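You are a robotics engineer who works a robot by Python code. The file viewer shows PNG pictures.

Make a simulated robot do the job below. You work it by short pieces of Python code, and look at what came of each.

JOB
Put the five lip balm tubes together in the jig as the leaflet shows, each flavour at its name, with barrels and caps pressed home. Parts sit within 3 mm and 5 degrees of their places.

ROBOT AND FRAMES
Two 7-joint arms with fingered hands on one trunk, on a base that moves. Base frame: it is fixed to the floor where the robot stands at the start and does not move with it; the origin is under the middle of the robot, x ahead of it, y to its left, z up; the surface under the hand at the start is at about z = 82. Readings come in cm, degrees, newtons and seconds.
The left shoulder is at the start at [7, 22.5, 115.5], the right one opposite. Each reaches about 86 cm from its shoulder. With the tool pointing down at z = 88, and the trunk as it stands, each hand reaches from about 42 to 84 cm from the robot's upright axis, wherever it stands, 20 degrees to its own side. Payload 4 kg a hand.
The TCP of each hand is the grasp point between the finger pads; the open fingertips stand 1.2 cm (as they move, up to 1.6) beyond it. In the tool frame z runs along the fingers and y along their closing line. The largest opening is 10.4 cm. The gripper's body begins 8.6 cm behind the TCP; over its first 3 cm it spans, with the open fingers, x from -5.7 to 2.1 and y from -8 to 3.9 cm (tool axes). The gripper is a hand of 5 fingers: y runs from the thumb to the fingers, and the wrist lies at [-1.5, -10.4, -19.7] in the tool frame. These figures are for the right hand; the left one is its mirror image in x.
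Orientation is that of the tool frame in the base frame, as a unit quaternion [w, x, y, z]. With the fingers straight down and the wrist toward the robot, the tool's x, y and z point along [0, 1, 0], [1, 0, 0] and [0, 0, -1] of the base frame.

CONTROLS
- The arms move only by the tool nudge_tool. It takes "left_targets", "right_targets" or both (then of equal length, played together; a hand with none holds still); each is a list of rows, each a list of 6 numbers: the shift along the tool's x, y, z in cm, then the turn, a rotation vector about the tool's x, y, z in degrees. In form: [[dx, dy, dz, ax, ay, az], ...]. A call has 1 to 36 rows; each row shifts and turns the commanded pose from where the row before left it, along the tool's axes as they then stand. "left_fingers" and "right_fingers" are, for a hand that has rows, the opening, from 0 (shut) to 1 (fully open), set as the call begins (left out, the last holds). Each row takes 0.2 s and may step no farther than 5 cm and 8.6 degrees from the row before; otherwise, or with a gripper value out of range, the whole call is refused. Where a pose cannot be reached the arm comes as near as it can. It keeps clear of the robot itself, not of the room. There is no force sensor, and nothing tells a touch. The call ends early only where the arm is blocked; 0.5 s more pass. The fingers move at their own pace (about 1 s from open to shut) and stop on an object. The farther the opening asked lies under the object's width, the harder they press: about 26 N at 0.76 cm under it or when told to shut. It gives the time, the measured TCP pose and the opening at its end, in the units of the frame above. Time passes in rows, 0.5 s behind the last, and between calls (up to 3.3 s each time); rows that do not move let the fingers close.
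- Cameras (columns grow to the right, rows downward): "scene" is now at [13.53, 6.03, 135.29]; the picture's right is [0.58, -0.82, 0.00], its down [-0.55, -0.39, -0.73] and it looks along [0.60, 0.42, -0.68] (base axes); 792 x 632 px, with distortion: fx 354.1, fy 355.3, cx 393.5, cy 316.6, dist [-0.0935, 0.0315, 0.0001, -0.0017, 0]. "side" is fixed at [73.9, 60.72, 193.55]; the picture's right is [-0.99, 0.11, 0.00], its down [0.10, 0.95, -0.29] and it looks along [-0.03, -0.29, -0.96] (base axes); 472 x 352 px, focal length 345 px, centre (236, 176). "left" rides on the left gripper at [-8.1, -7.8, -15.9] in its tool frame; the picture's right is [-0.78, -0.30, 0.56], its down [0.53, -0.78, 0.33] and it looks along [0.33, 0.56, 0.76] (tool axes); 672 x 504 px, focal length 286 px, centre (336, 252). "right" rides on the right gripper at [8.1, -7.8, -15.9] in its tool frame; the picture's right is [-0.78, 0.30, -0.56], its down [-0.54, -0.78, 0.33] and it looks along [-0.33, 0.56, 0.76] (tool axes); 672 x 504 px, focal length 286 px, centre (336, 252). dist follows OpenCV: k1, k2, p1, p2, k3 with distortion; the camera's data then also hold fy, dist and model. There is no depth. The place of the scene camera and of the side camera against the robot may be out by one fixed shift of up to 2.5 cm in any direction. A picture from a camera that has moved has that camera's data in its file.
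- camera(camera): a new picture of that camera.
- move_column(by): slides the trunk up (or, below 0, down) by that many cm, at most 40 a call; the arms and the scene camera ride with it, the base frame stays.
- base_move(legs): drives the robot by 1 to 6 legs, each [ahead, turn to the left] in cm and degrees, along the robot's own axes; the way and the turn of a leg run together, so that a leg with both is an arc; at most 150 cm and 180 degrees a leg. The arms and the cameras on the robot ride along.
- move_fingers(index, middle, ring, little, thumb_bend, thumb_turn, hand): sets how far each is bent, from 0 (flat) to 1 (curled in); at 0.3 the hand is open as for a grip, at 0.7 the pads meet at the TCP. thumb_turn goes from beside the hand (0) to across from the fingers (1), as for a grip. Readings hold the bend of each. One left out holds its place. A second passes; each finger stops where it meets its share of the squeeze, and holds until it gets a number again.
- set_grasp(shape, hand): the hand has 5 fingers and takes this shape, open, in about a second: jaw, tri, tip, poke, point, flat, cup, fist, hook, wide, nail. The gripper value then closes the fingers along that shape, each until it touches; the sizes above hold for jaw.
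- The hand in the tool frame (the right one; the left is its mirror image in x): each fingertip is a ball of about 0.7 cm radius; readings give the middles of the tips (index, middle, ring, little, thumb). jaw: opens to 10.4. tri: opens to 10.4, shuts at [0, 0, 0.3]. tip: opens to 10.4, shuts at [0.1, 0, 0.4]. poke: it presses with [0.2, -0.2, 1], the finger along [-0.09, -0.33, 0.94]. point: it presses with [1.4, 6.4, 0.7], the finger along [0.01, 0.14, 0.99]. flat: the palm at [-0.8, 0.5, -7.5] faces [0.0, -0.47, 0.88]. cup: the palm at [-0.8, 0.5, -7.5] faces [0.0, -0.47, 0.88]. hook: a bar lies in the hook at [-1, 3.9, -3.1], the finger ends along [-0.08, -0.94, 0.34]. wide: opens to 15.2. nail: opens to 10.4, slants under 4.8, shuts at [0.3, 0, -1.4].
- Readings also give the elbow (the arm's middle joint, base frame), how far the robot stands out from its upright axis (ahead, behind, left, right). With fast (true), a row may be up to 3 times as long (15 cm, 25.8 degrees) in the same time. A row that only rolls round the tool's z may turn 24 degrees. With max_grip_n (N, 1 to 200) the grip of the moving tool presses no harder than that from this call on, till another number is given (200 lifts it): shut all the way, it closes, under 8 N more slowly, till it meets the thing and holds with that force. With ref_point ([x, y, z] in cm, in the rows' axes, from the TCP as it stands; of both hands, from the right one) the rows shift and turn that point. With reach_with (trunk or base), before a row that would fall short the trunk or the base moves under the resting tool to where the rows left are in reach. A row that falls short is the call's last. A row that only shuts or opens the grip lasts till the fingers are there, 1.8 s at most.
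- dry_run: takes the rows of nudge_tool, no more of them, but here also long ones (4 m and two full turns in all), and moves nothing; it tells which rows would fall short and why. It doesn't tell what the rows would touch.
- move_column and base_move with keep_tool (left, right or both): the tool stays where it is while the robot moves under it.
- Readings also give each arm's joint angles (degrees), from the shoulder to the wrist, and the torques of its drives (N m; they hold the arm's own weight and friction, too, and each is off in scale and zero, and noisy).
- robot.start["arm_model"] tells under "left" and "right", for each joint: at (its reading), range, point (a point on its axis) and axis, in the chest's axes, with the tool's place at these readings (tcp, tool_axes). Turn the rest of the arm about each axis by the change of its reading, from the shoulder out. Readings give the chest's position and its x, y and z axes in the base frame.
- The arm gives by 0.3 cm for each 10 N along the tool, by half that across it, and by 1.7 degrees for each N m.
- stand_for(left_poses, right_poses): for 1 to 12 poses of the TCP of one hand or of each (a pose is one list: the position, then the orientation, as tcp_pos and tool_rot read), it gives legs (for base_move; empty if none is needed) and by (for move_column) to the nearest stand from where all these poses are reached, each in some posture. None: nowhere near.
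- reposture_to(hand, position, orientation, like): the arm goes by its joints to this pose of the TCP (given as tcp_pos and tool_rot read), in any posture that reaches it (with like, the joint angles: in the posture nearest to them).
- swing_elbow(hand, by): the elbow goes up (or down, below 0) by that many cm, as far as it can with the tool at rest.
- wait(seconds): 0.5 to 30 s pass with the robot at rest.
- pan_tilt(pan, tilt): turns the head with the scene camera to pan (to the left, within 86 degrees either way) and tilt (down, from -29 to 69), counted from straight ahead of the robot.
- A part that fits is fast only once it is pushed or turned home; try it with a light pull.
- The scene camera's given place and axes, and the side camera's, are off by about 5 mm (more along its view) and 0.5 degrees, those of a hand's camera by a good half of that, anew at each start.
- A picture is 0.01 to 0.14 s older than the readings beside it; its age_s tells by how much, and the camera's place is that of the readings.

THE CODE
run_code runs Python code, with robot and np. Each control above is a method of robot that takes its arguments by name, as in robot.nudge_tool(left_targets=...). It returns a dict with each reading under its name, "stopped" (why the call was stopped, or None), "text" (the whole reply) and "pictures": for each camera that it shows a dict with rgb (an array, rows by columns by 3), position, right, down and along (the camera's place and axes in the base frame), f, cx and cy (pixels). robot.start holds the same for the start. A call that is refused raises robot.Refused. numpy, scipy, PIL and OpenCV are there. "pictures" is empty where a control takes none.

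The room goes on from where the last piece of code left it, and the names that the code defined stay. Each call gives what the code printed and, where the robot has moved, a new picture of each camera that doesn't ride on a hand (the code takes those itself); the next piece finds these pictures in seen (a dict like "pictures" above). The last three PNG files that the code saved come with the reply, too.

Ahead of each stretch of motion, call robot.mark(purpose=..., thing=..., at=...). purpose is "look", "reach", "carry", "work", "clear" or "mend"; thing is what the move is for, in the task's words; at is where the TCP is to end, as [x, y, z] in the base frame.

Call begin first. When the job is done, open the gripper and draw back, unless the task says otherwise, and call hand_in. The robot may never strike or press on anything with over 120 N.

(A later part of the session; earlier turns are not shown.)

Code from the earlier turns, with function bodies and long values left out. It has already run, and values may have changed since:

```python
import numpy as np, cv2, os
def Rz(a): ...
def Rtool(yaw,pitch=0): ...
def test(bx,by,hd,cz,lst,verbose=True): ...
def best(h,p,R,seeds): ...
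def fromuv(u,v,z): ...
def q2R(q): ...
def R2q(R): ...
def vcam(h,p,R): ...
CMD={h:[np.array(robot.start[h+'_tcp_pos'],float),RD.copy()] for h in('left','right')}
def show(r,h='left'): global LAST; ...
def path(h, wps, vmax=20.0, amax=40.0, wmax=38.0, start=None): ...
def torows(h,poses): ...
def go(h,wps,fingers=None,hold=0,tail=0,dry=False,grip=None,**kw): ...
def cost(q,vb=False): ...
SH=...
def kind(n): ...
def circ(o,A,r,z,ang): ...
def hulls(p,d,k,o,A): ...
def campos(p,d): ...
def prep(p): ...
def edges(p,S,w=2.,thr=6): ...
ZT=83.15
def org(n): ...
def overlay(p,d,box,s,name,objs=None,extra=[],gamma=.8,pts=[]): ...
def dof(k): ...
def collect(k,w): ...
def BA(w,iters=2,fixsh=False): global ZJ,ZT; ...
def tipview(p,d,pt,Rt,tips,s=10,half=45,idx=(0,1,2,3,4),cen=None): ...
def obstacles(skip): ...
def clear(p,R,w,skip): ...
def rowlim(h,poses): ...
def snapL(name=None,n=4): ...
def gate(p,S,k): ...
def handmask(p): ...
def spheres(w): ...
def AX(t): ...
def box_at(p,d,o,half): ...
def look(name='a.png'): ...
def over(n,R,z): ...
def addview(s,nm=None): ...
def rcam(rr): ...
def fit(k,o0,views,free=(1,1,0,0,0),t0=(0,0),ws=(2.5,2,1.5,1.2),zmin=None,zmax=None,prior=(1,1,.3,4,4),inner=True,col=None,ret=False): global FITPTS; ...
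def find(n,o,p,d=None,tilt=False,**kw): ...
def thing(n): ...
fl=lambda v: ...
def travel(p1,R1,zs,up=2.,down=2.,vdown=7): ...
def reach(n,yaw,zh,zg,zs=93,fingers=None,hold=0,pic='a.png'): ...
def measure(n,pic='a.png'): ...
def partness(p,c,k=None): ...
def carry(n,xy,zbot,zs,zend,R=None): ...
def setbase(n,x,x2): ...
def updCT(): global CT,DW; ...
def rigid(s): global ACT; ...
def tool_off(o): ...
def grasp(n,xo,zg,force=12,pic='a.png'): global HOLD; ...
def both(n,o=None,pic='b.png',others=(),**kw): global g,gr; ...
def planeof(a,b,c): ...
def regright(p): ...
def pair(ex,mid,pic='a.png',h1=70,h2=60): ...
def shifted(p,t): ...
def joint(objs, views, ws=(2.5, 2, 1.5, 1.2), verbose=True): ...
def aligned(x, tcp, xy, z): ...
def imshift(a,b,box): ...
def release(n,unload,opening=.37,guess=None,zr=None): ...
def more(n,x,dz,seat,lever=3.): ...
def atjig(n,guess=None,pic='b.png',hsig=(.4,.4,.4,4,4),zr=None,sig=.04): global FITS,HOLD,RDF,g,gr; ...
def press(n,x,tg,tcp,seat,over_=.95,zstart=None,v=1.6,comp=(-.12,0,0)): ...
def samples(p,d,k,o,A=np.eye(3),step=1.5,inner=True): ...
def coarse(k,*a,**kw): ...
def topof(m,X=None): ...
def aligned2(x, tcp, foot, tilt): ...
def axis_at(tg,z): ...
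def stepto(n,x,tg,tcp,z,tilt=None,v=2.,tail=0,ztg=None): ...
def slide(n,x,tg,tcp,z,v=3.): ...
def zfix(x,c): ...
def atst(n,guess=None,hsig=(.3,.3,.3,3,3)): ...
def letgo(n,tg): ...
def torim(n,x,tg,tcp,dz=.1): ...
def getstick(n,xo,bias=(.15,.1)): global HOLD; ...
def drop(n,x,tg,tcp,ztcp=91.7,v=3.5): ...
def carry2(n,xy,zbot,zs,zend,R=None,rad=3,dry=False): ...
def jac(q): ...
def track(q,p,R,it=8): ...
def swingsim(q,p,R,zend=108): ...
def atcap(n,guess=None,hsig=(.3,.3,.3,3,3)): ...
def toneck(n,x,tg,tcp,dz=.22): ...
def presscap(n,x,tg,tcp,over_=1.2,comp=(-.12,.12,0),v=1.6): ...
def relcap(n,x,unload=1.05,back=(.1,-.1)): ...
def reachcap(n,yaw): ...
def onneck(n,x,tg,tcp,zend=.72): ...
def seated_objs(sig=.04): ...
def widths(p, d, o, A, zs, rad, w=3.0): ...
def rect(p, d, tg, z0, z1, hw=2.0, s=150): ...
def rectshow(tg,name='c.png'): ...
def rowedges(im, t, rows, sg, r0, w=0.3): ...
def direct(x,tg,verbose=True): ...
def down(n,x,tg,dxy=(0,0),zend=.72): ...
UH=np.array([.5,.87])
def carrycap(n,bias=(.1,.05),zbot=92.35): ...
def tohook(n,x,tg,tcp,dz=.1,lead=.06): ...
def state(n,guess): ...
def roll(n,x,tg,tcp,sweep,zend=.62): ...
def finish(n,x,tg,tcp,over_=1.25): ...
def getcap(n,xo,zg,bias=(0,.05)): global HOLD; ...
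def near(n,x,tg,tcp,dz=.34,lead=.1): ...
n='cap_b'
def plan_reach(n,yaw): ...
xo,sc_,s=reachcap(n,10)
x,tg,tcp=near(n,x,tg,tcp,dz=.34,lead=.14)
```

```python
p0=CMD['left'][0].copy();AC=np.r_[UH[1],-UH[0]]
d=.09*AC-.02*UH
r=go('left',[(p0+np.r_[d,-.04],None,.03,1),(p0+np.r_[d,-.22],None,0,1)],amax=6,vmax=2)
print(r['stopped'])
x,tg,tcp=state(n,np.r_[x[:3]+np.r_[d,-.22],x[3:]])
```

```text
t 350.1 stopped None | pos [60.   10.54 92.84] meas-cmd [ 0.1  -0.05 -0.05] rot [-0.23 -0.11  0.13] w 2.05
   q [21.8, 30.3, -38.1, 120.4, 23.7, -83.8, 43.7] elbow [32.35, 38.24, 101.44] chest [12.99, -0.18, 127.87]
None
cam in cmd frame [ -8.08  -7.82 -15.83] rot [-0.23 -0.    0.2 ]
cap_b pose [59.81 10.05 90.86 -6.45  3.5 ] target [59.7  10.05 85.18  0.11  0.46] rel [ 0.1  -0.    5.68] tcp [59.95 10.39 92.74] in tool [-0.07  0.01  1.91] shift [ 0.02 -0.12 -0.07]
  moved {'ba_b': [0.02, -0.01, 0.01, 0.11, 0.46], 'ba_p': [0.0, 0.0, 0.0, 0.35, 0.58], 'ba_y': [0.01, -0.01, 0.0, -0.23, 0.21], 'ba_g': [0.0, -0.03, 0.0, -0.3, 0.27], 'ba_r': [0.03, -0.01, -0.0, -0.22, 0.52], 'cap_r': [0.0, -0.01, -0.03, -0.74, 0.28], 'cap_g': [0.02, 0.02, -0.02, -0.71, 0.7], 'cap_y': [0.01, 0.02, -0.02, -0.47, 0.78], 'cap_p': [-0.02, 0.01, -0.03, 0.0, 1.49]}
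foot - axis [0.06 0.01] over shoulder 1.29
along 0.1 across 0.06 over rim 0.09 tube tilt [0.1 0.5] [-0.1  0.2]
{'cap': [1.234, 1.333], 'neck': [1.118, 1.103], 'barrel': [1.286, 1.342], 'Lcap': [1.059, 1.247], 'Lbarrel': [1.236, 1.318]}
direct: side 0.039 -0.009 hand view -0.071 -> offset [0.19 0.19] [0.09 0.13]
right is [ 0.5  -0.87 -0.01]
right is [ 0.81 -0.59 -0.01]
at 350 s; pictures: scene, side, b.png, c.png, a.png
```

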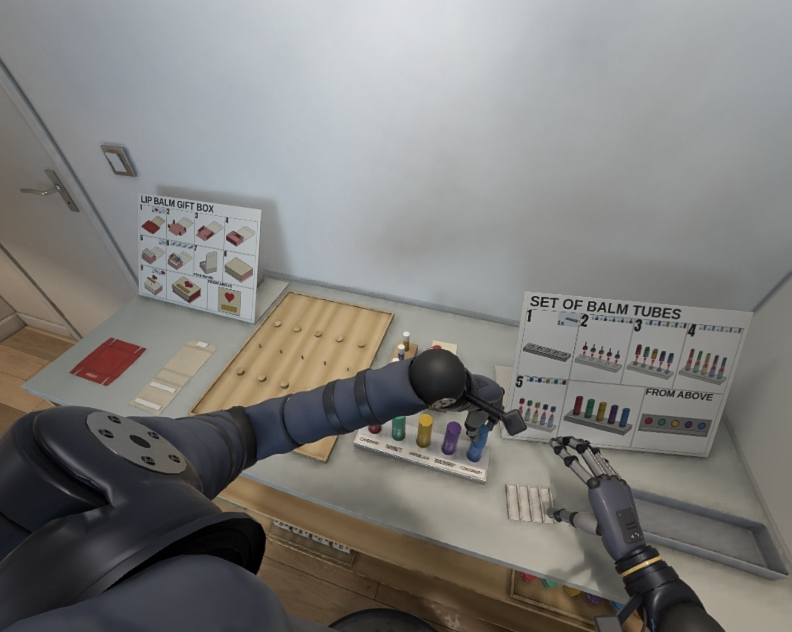

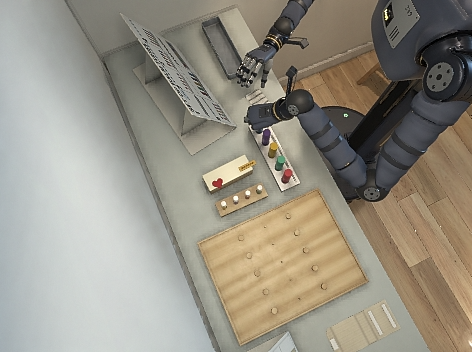

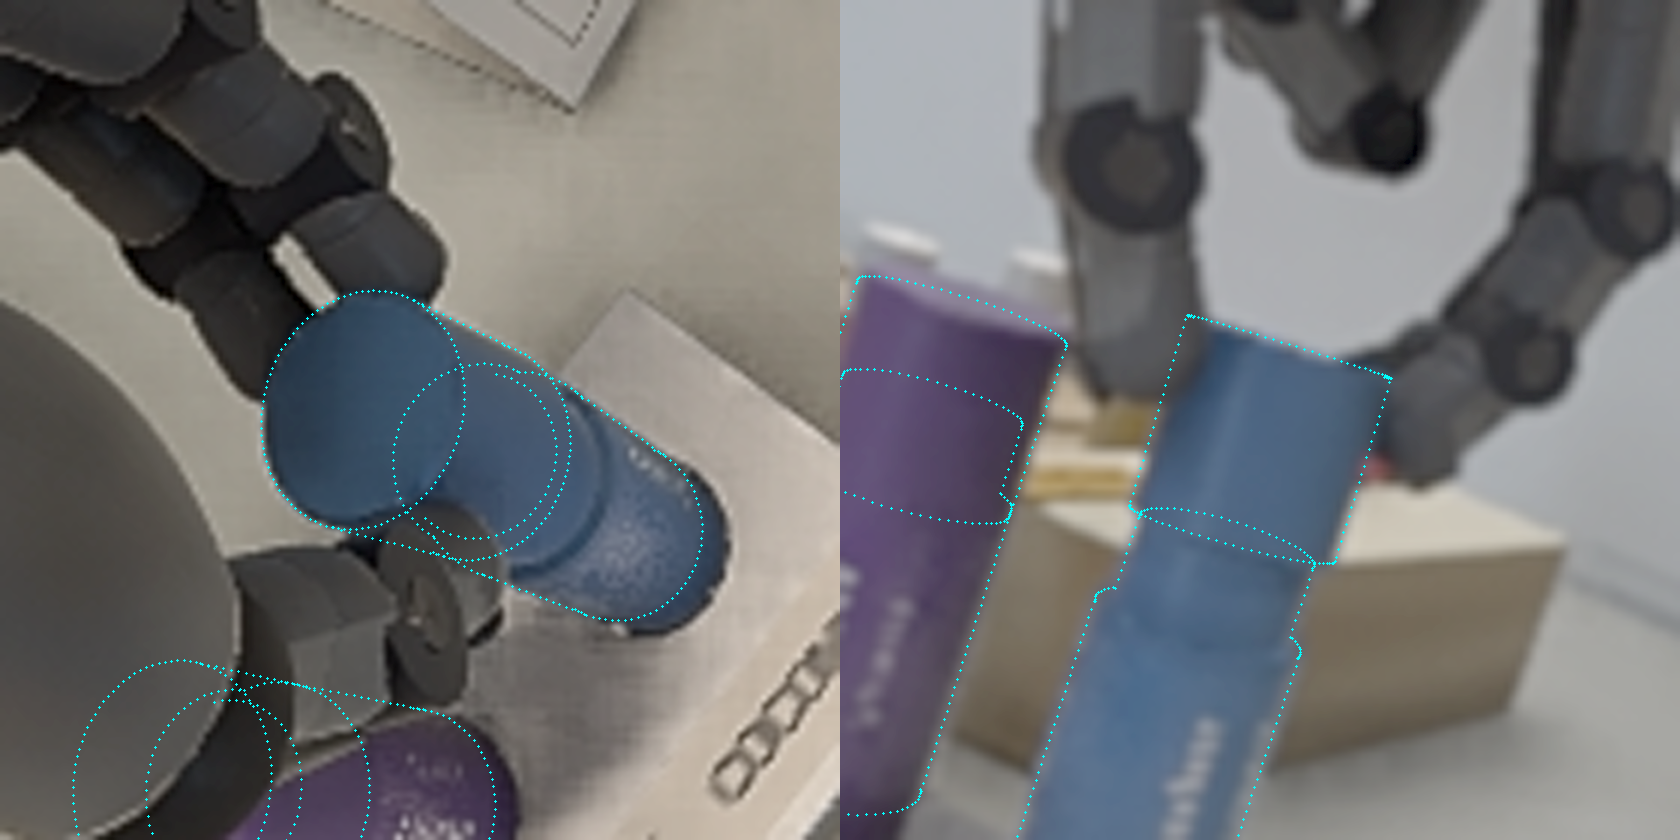

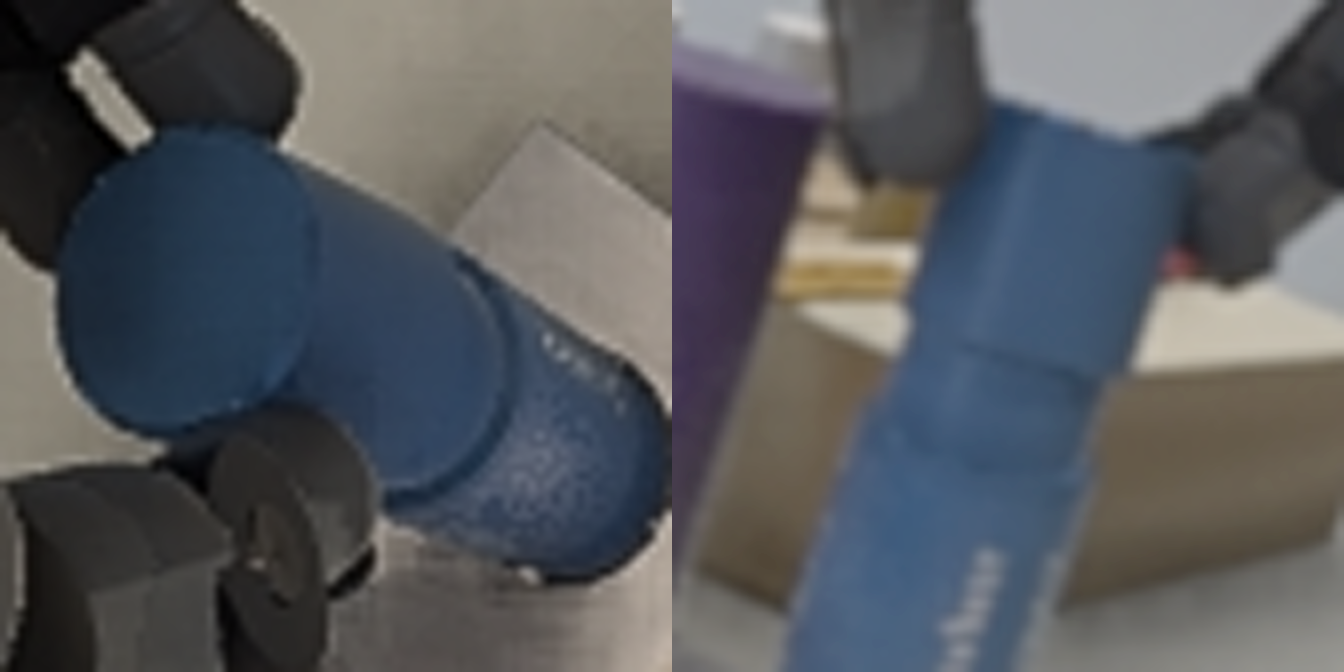

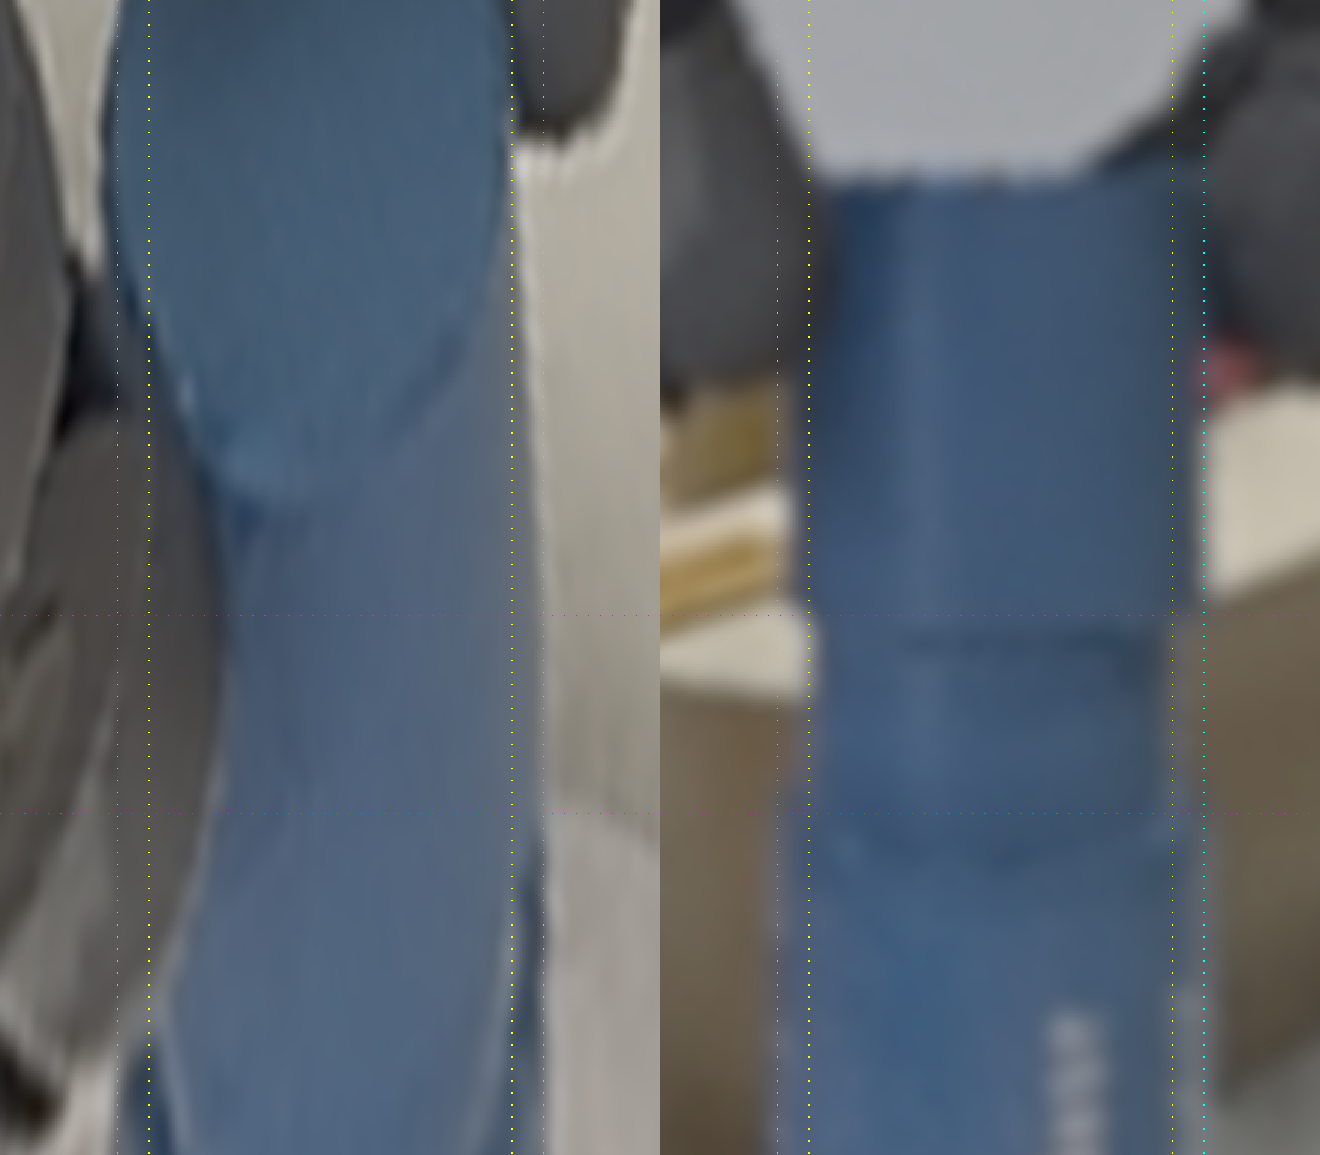

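```python
x,tg,tcp,ok=roll(n,x,tg,tcp,sweep=.22);rectshow(tg,'a.png')
```

```text
t 352.2 stopped None | pos [59.69 10.33 92.19] meas-cmd [ 0.04 -0.02 -0.05] rot [-0.06  0.07  0.2 ] w 2.11
   q [22.2, 29.2, -42.4, 121.2, 15.9, -86.4, 44.2] elbow [32.43, 37.44, 101.37] chest [12.99, -0.18, 127.87]
cam in cmd frame [ -7.9   -7.87 -15.86] rot [-0.08 -0.03  0.13]
cap_b pose [59.54 10.13 90.21 -1.83  0.59] target [59.65 10.09 85.18 -0.97 -0.67] rel [-0.11  0.04  5.03] tcp [59.6  10.28 92.08] in tool [-0.07  0.    1.87] shift [-0.08 -0.14 -0.1 ]
  moved {'ba_b': [-0.04, 0.03, 0.01, -0.97, -0.67], 'ba_p': [-0.01, 0.01, 0.0, 0.18, 0.3], 'ba_y': [-0.01, -0.0, 0.0, -0.22, 0.48], 'ba_g': [0.0, -0.03, 0.0, -0.28, 0.25], 'ba_r': [0.03, -0.01, -0.0, -0.21, 0.57], 'cap_r': [0.0, -0.01, -0.03, -0.76, 0.23], 'cap_g': [0.02, 0.02, -0.01, -1.63, 0.71], 'cap_y': [0.03, 0.04, -0.01, 0.2, 0.31], 'cap_p': [-0.05, -0.01, -0.02, 0.4, 0.3]}
foot - axis [-0.05 -0.05] over shoulder 0.65
on neck True
right is [ 0.63 -0.78  0.02]
right is [ 0.81 -0.58  0.02]
at 352 s; pictures: scene, side, b.png, c.png, a.png
```

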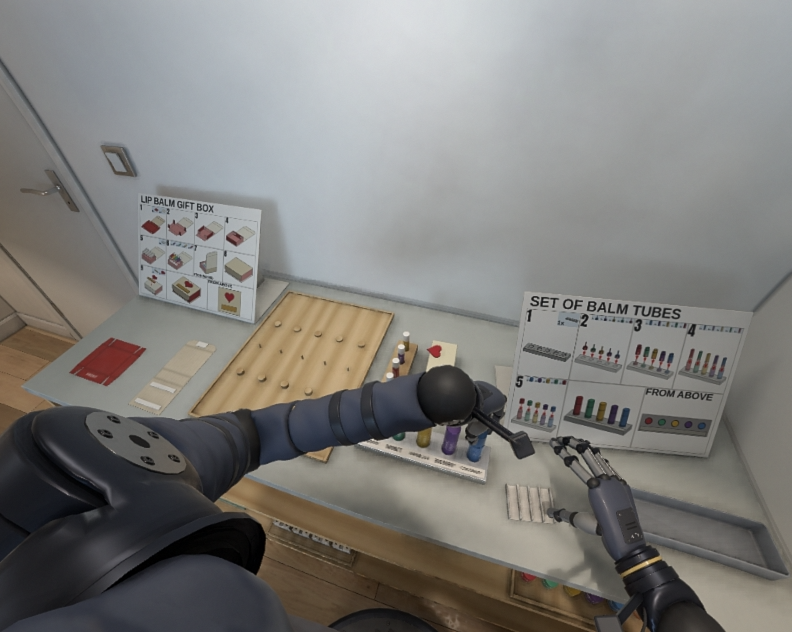

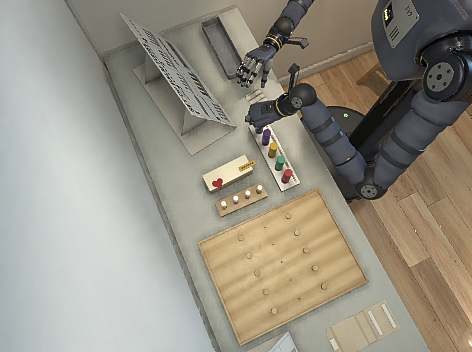

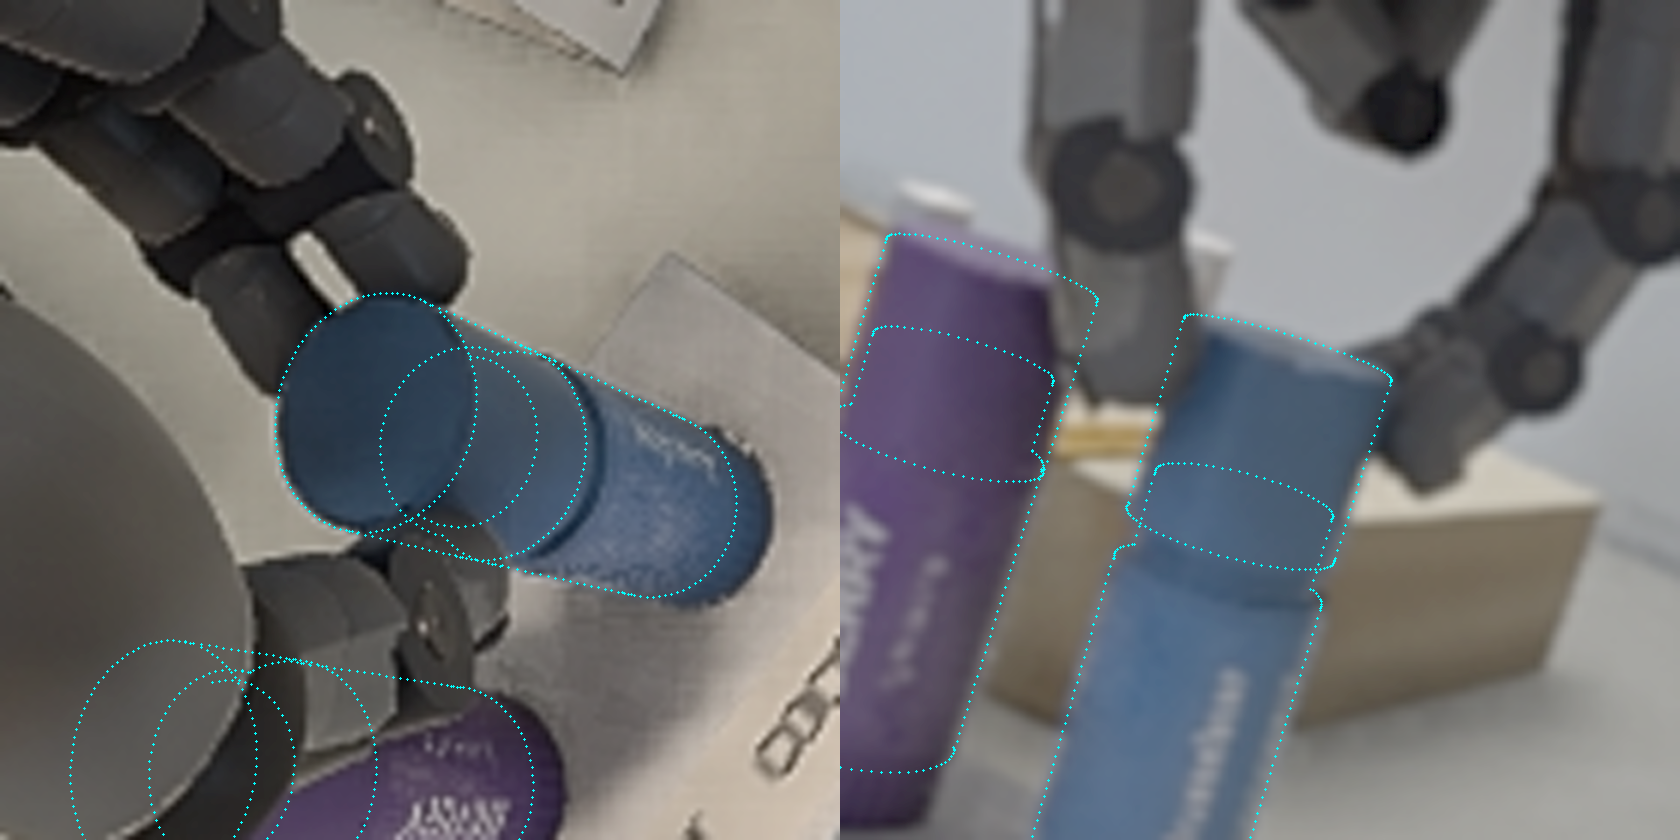

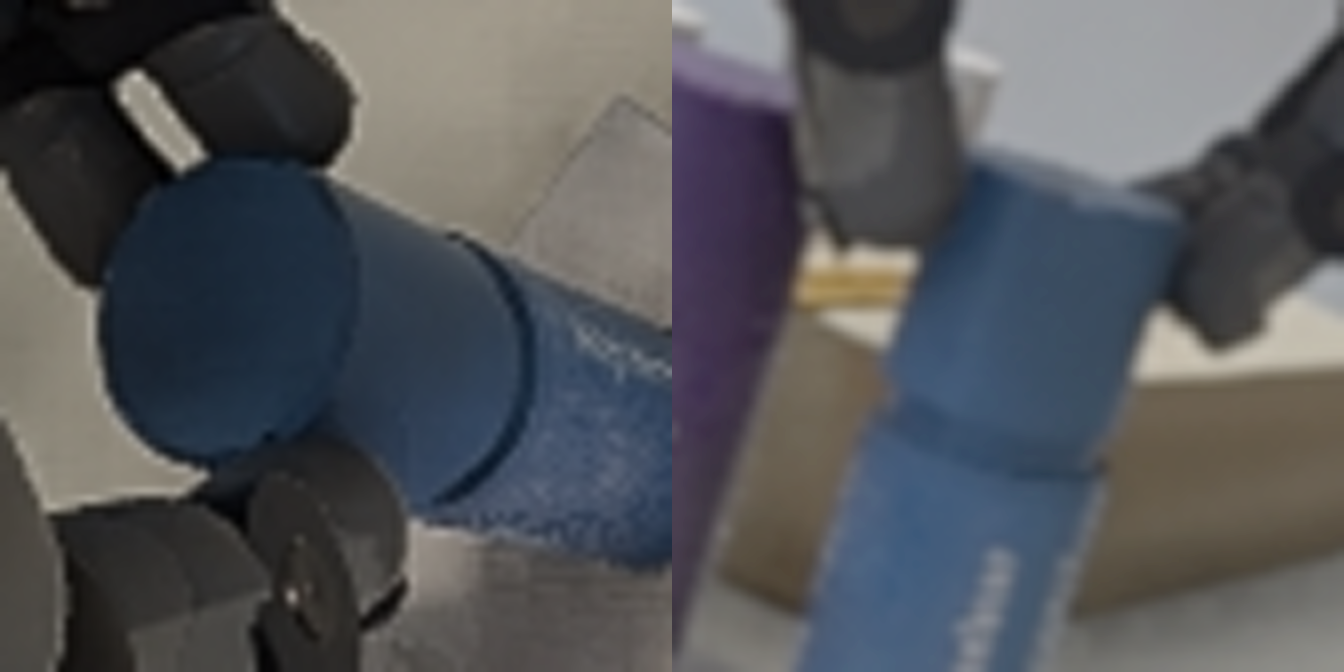

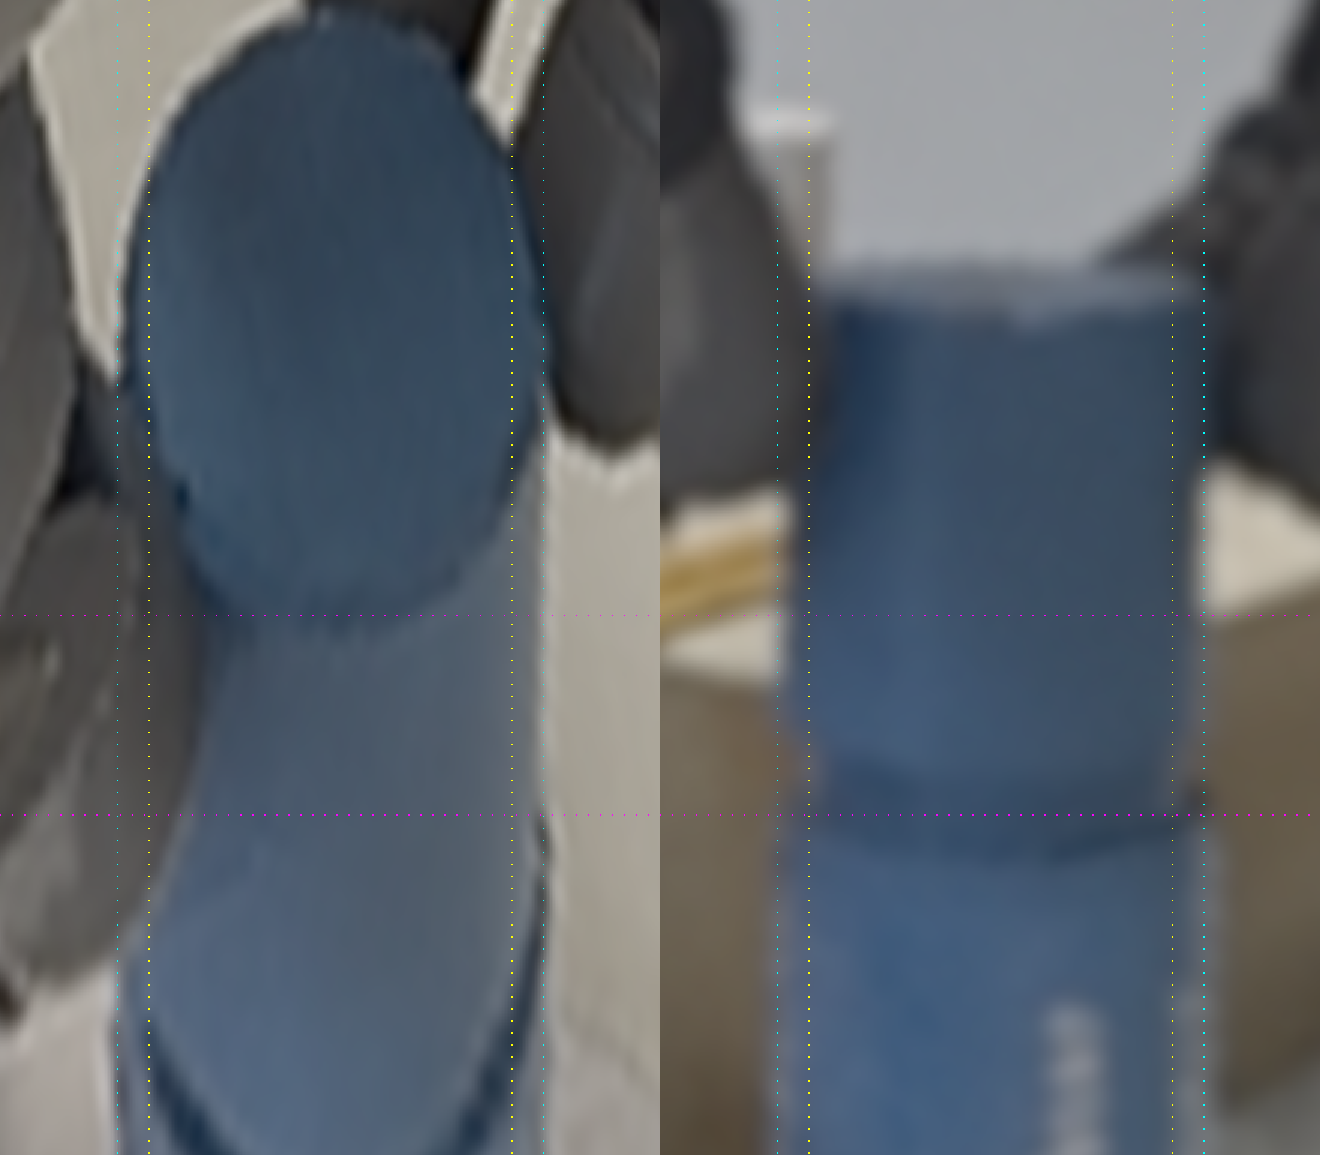

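```python
x,tg,tcp=finish(n,x,tg,tcp);rectshow(tg,'a.png')
```

```text
comp [ 0.   -0.01  0.  ]
t 353.8 stopped None | pos [59.66 10.29 91.43] meas-cmd [ 0.01 -0.02  1.09] rot [-0.53 -0.92  0.21] w 1.83
   q [21.5, 28.9, -43.1, 120.2, 13.8, -84.6, 44.2] elbow [32.32, 37.26, 101.14] chest [12.8, -0.03, 127.91]
torques [2.06, 3.58, -0.81, -1.04, 0.68, -0.92, -0.15] [[-0.93, 1.51, 0.29], [0.9, 1.45, 0.32], [2.55, -0.38, -6.59], [3.7, -0.5, -7.07], [0.1, -1.57, 0.22]]
cam in cmd frame [ -8.09  -8.18 -17.1 ] rot [-0.54 -1.04  0.24]
cap_b pose [59.66 10.   89.75 -1.38 -0.99] target [59.66 10.11 85.17 -0.15  0.51] rel [ 0.   -0.11  4.57] tcp [59.73 10.19 91.26] in tool [-0.15 -0.04  1.52] shift [ 0.07 -0.06  0.17]
  moved {'ba_b': [-0.02, 0.04, 0.0, -0.15, 0.51], 'ba_p': [-0.0, 0.01, 0.0, 0.16, 0.33], 'ba_y': [-0.0, -0.01, 0.0, -0.15, 0.43], 'ba_g': [0.0, -0.04, 0.0, -0.05, 0.16], 'ba_r': [0.03, -0.0, -0.0, -0.25, 0.47], 'cap_r': [0.01, -0.0, -0.02, -0.71, 0.47], 'cap_g': [0.02, -0.02, -0.03, -1.61, 0.73], 'cap_y': [0.04, 0.04, -0.05, 0.08, -0.06], 'cap_p': [-0.07, 0.03, -0.01, 0.27, 0.76]}
foot - axis [-0.04 -0.12] over shoulder 0.19
right is [ 0.59 -0.81 -0.  ]
right is [ 0.8  -0.59 -0.01]
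at 354 s; pictures: scene, side, b.png, c.png, a.png
```

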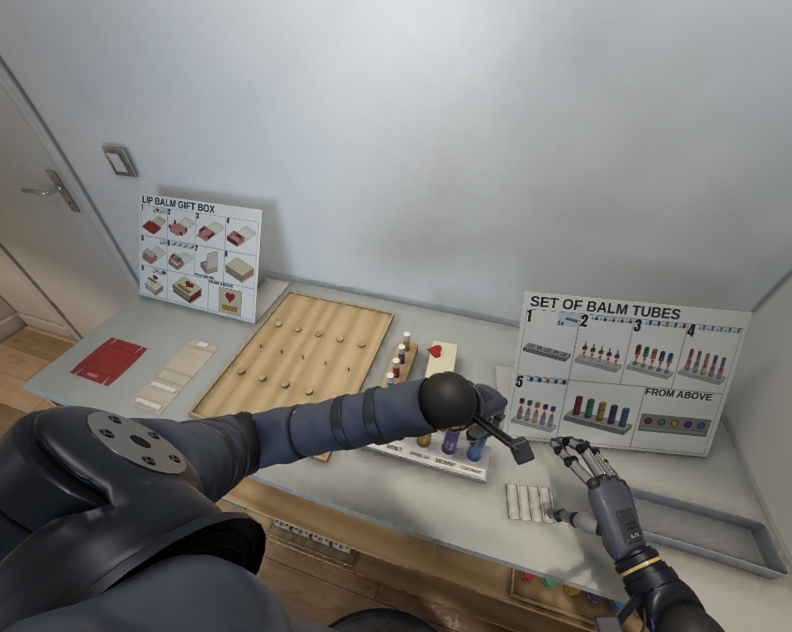

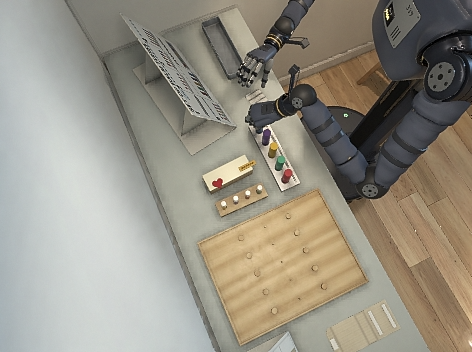

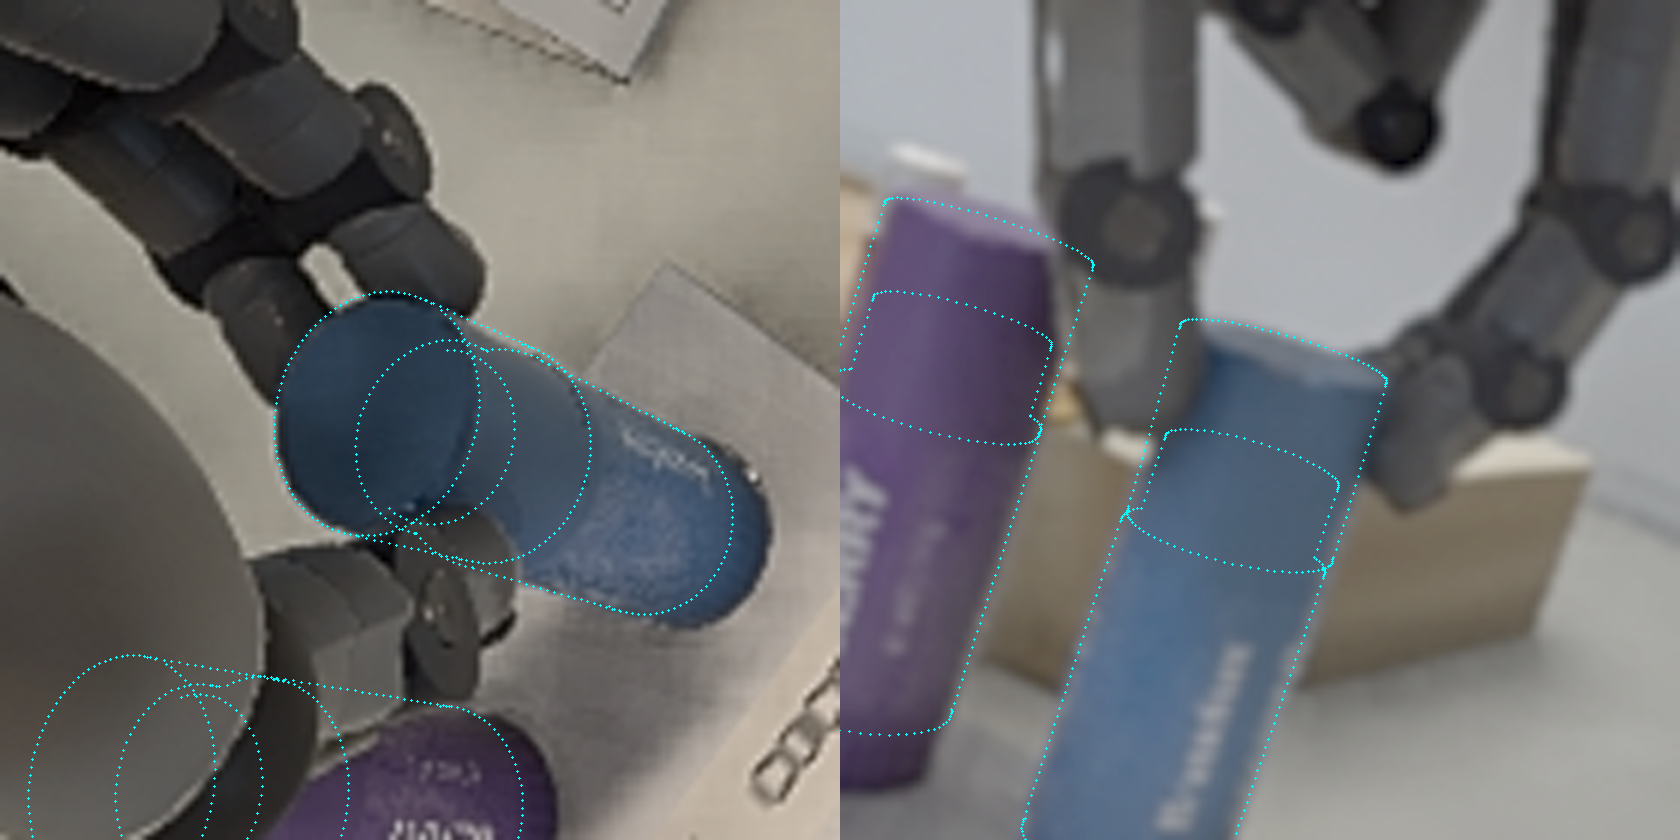

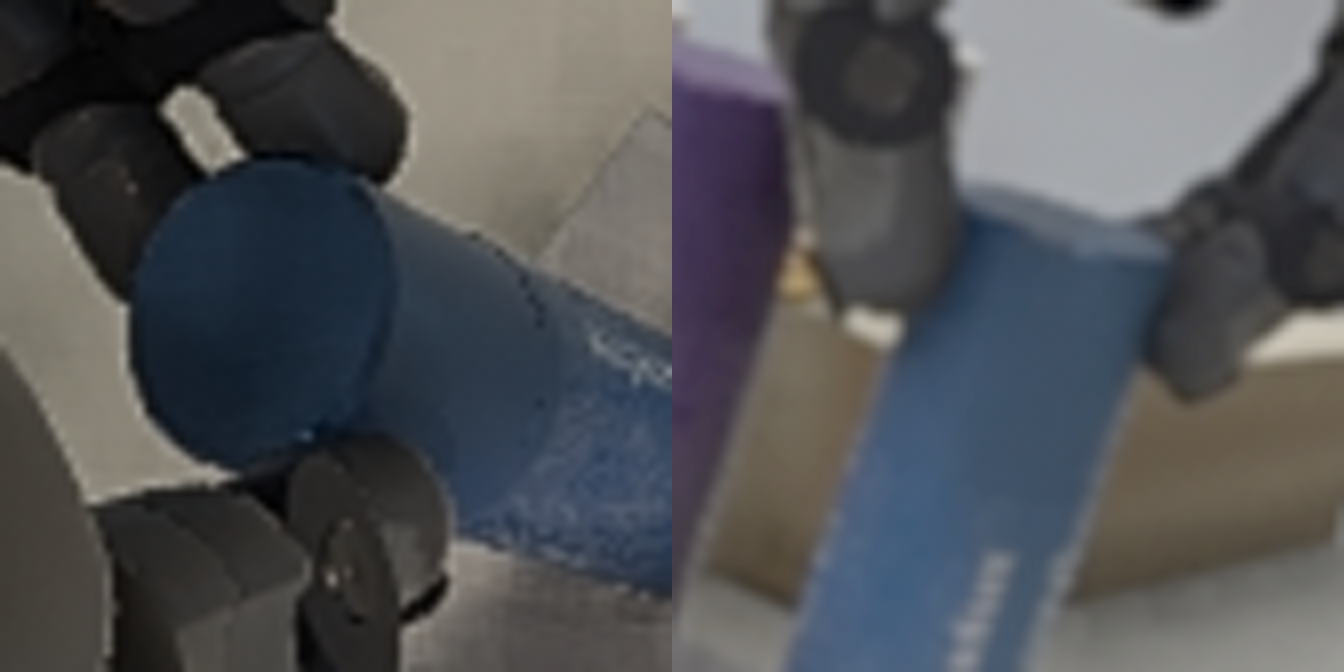

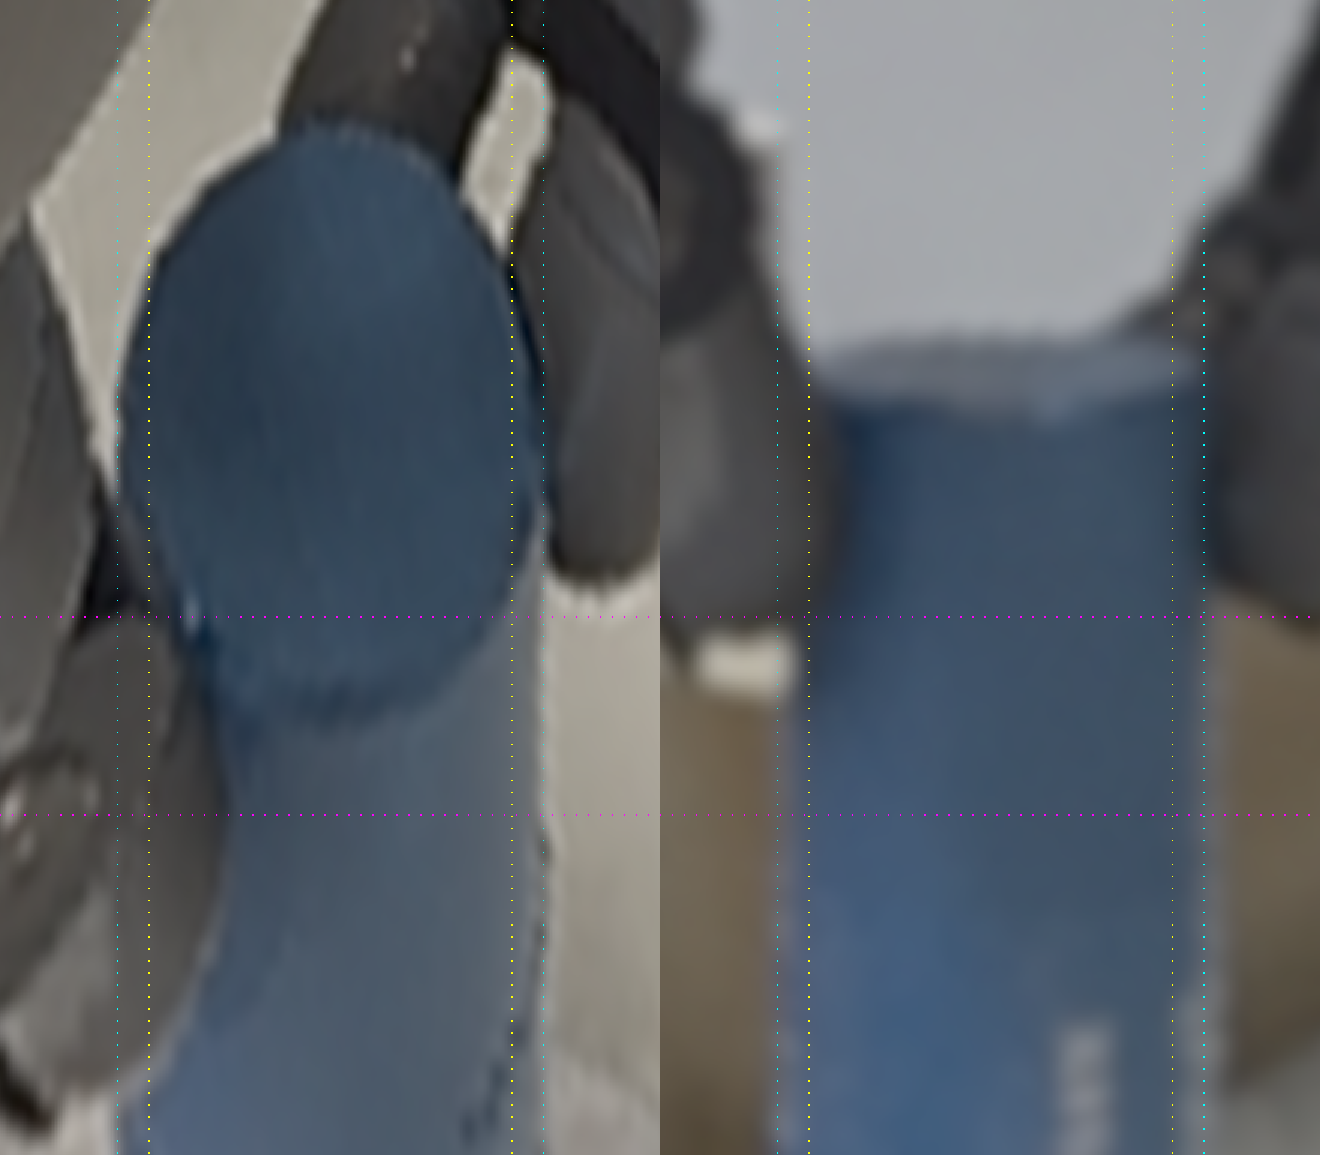

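```python
for k in range(2):
    x2,tg2,tcp2=atcap(n,np.r_[axis_at(tg,tg[2]+SH['aH']),tg[3:]],hsig=(.1,.1,.3,1,1))
from PIL import Image
p=robot.camera(camera='right')['pictures']['right']
im=Image.fromarray(p['rgb']);print(im.size)
im.resize((1344,1008),Image.LANCZOS).save('a.png')
```

```text
cam in cmd frame [ -8.09  -8.18 -17.1 ] rot [-0.54 -1.04  0.24]
cap_b pose [59.65 10.02 89.74 -0.86 -0.46] target [59.66 10.11 85.17 -0.2   0.52] rel [-0.   -0.08  4.56] tcp [59.73 10.19 91.27] in tool [-0.12 -0.05  1.54] shift [ 0.07 -0.06  0.18]
  moved {'ba_b': [-0.02, 0.04, 0.0, -0.2, 0.52], 'ba_p': [-0.01, 0.01, 0.0, 0.15, 0.32], 'ba_y': [0.01, -0.01, 0.0, -0.19, 0.21], 'ba_g': [0.0, -0.04, 0.0, -0.05, 0.23], 'ba_r': [0.03, -0.0, -0.0, -0.25, 0.48], 'cap_r': [0.01, -0.0, -0.02, -0.72, 0.41], 'cap_g': [0.02, -0.01, -0.03, -1.66, 0.75], 'cap_y': [0.04, 0.05, -0.04, 0.13, -0.01], 'cap_p': [-0.07, 0.03, -0.02, 0.17, 0.87]}
foot - axis [-0.05 -0.1 ] over shoulder 0.18
cam in cmd frame [ -8.09  -8.18 -17.1 ] rot [-0.54 -1.04  0.24]
cap_b pose [59.65 10.02 89.74 -0.93 -0.41] target [59.66 10.1  85.17 -0.2   0.47] rel [-0.01 -0.09  4.57] tcp [59.73 10.19 91.26] in tool [-0.13 -0.05  1.53] shift [ 0.07 -0.06  0.18]
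  moved {'ba_b': [-0.02, 0.04, 0.0, -0.2, 0.47], 'ba_p': [-0.0, 0.01, 0.0, 0.15, 0.33], 'ba_y': [-0.0, -0.01, 0.0, -0.14, 0.41], 'ba_g': [0.0, -0.04, 0.0, -0.05, 0.21], 'ba_r': [0.03, -0.0, -0.0, -0.25, 0.48], 'cap_r': [0.01, -0.0, -0.02, -0.69, 0.42], 'cap_g': [0.02, -0.01, -0.03, -1.67, 0.72], 'cap_y': [0.04, 0.04, -0.05, 0.04, -0.11], 'cap_p': [-0.06, 0.03, -0.01, 0.12, 0.82]}
foot - axis [-0.04 -0.1 ] over shoulder 0.18
(672, 504)
at 354 s; pictures: b.png, c.png, a.png
```

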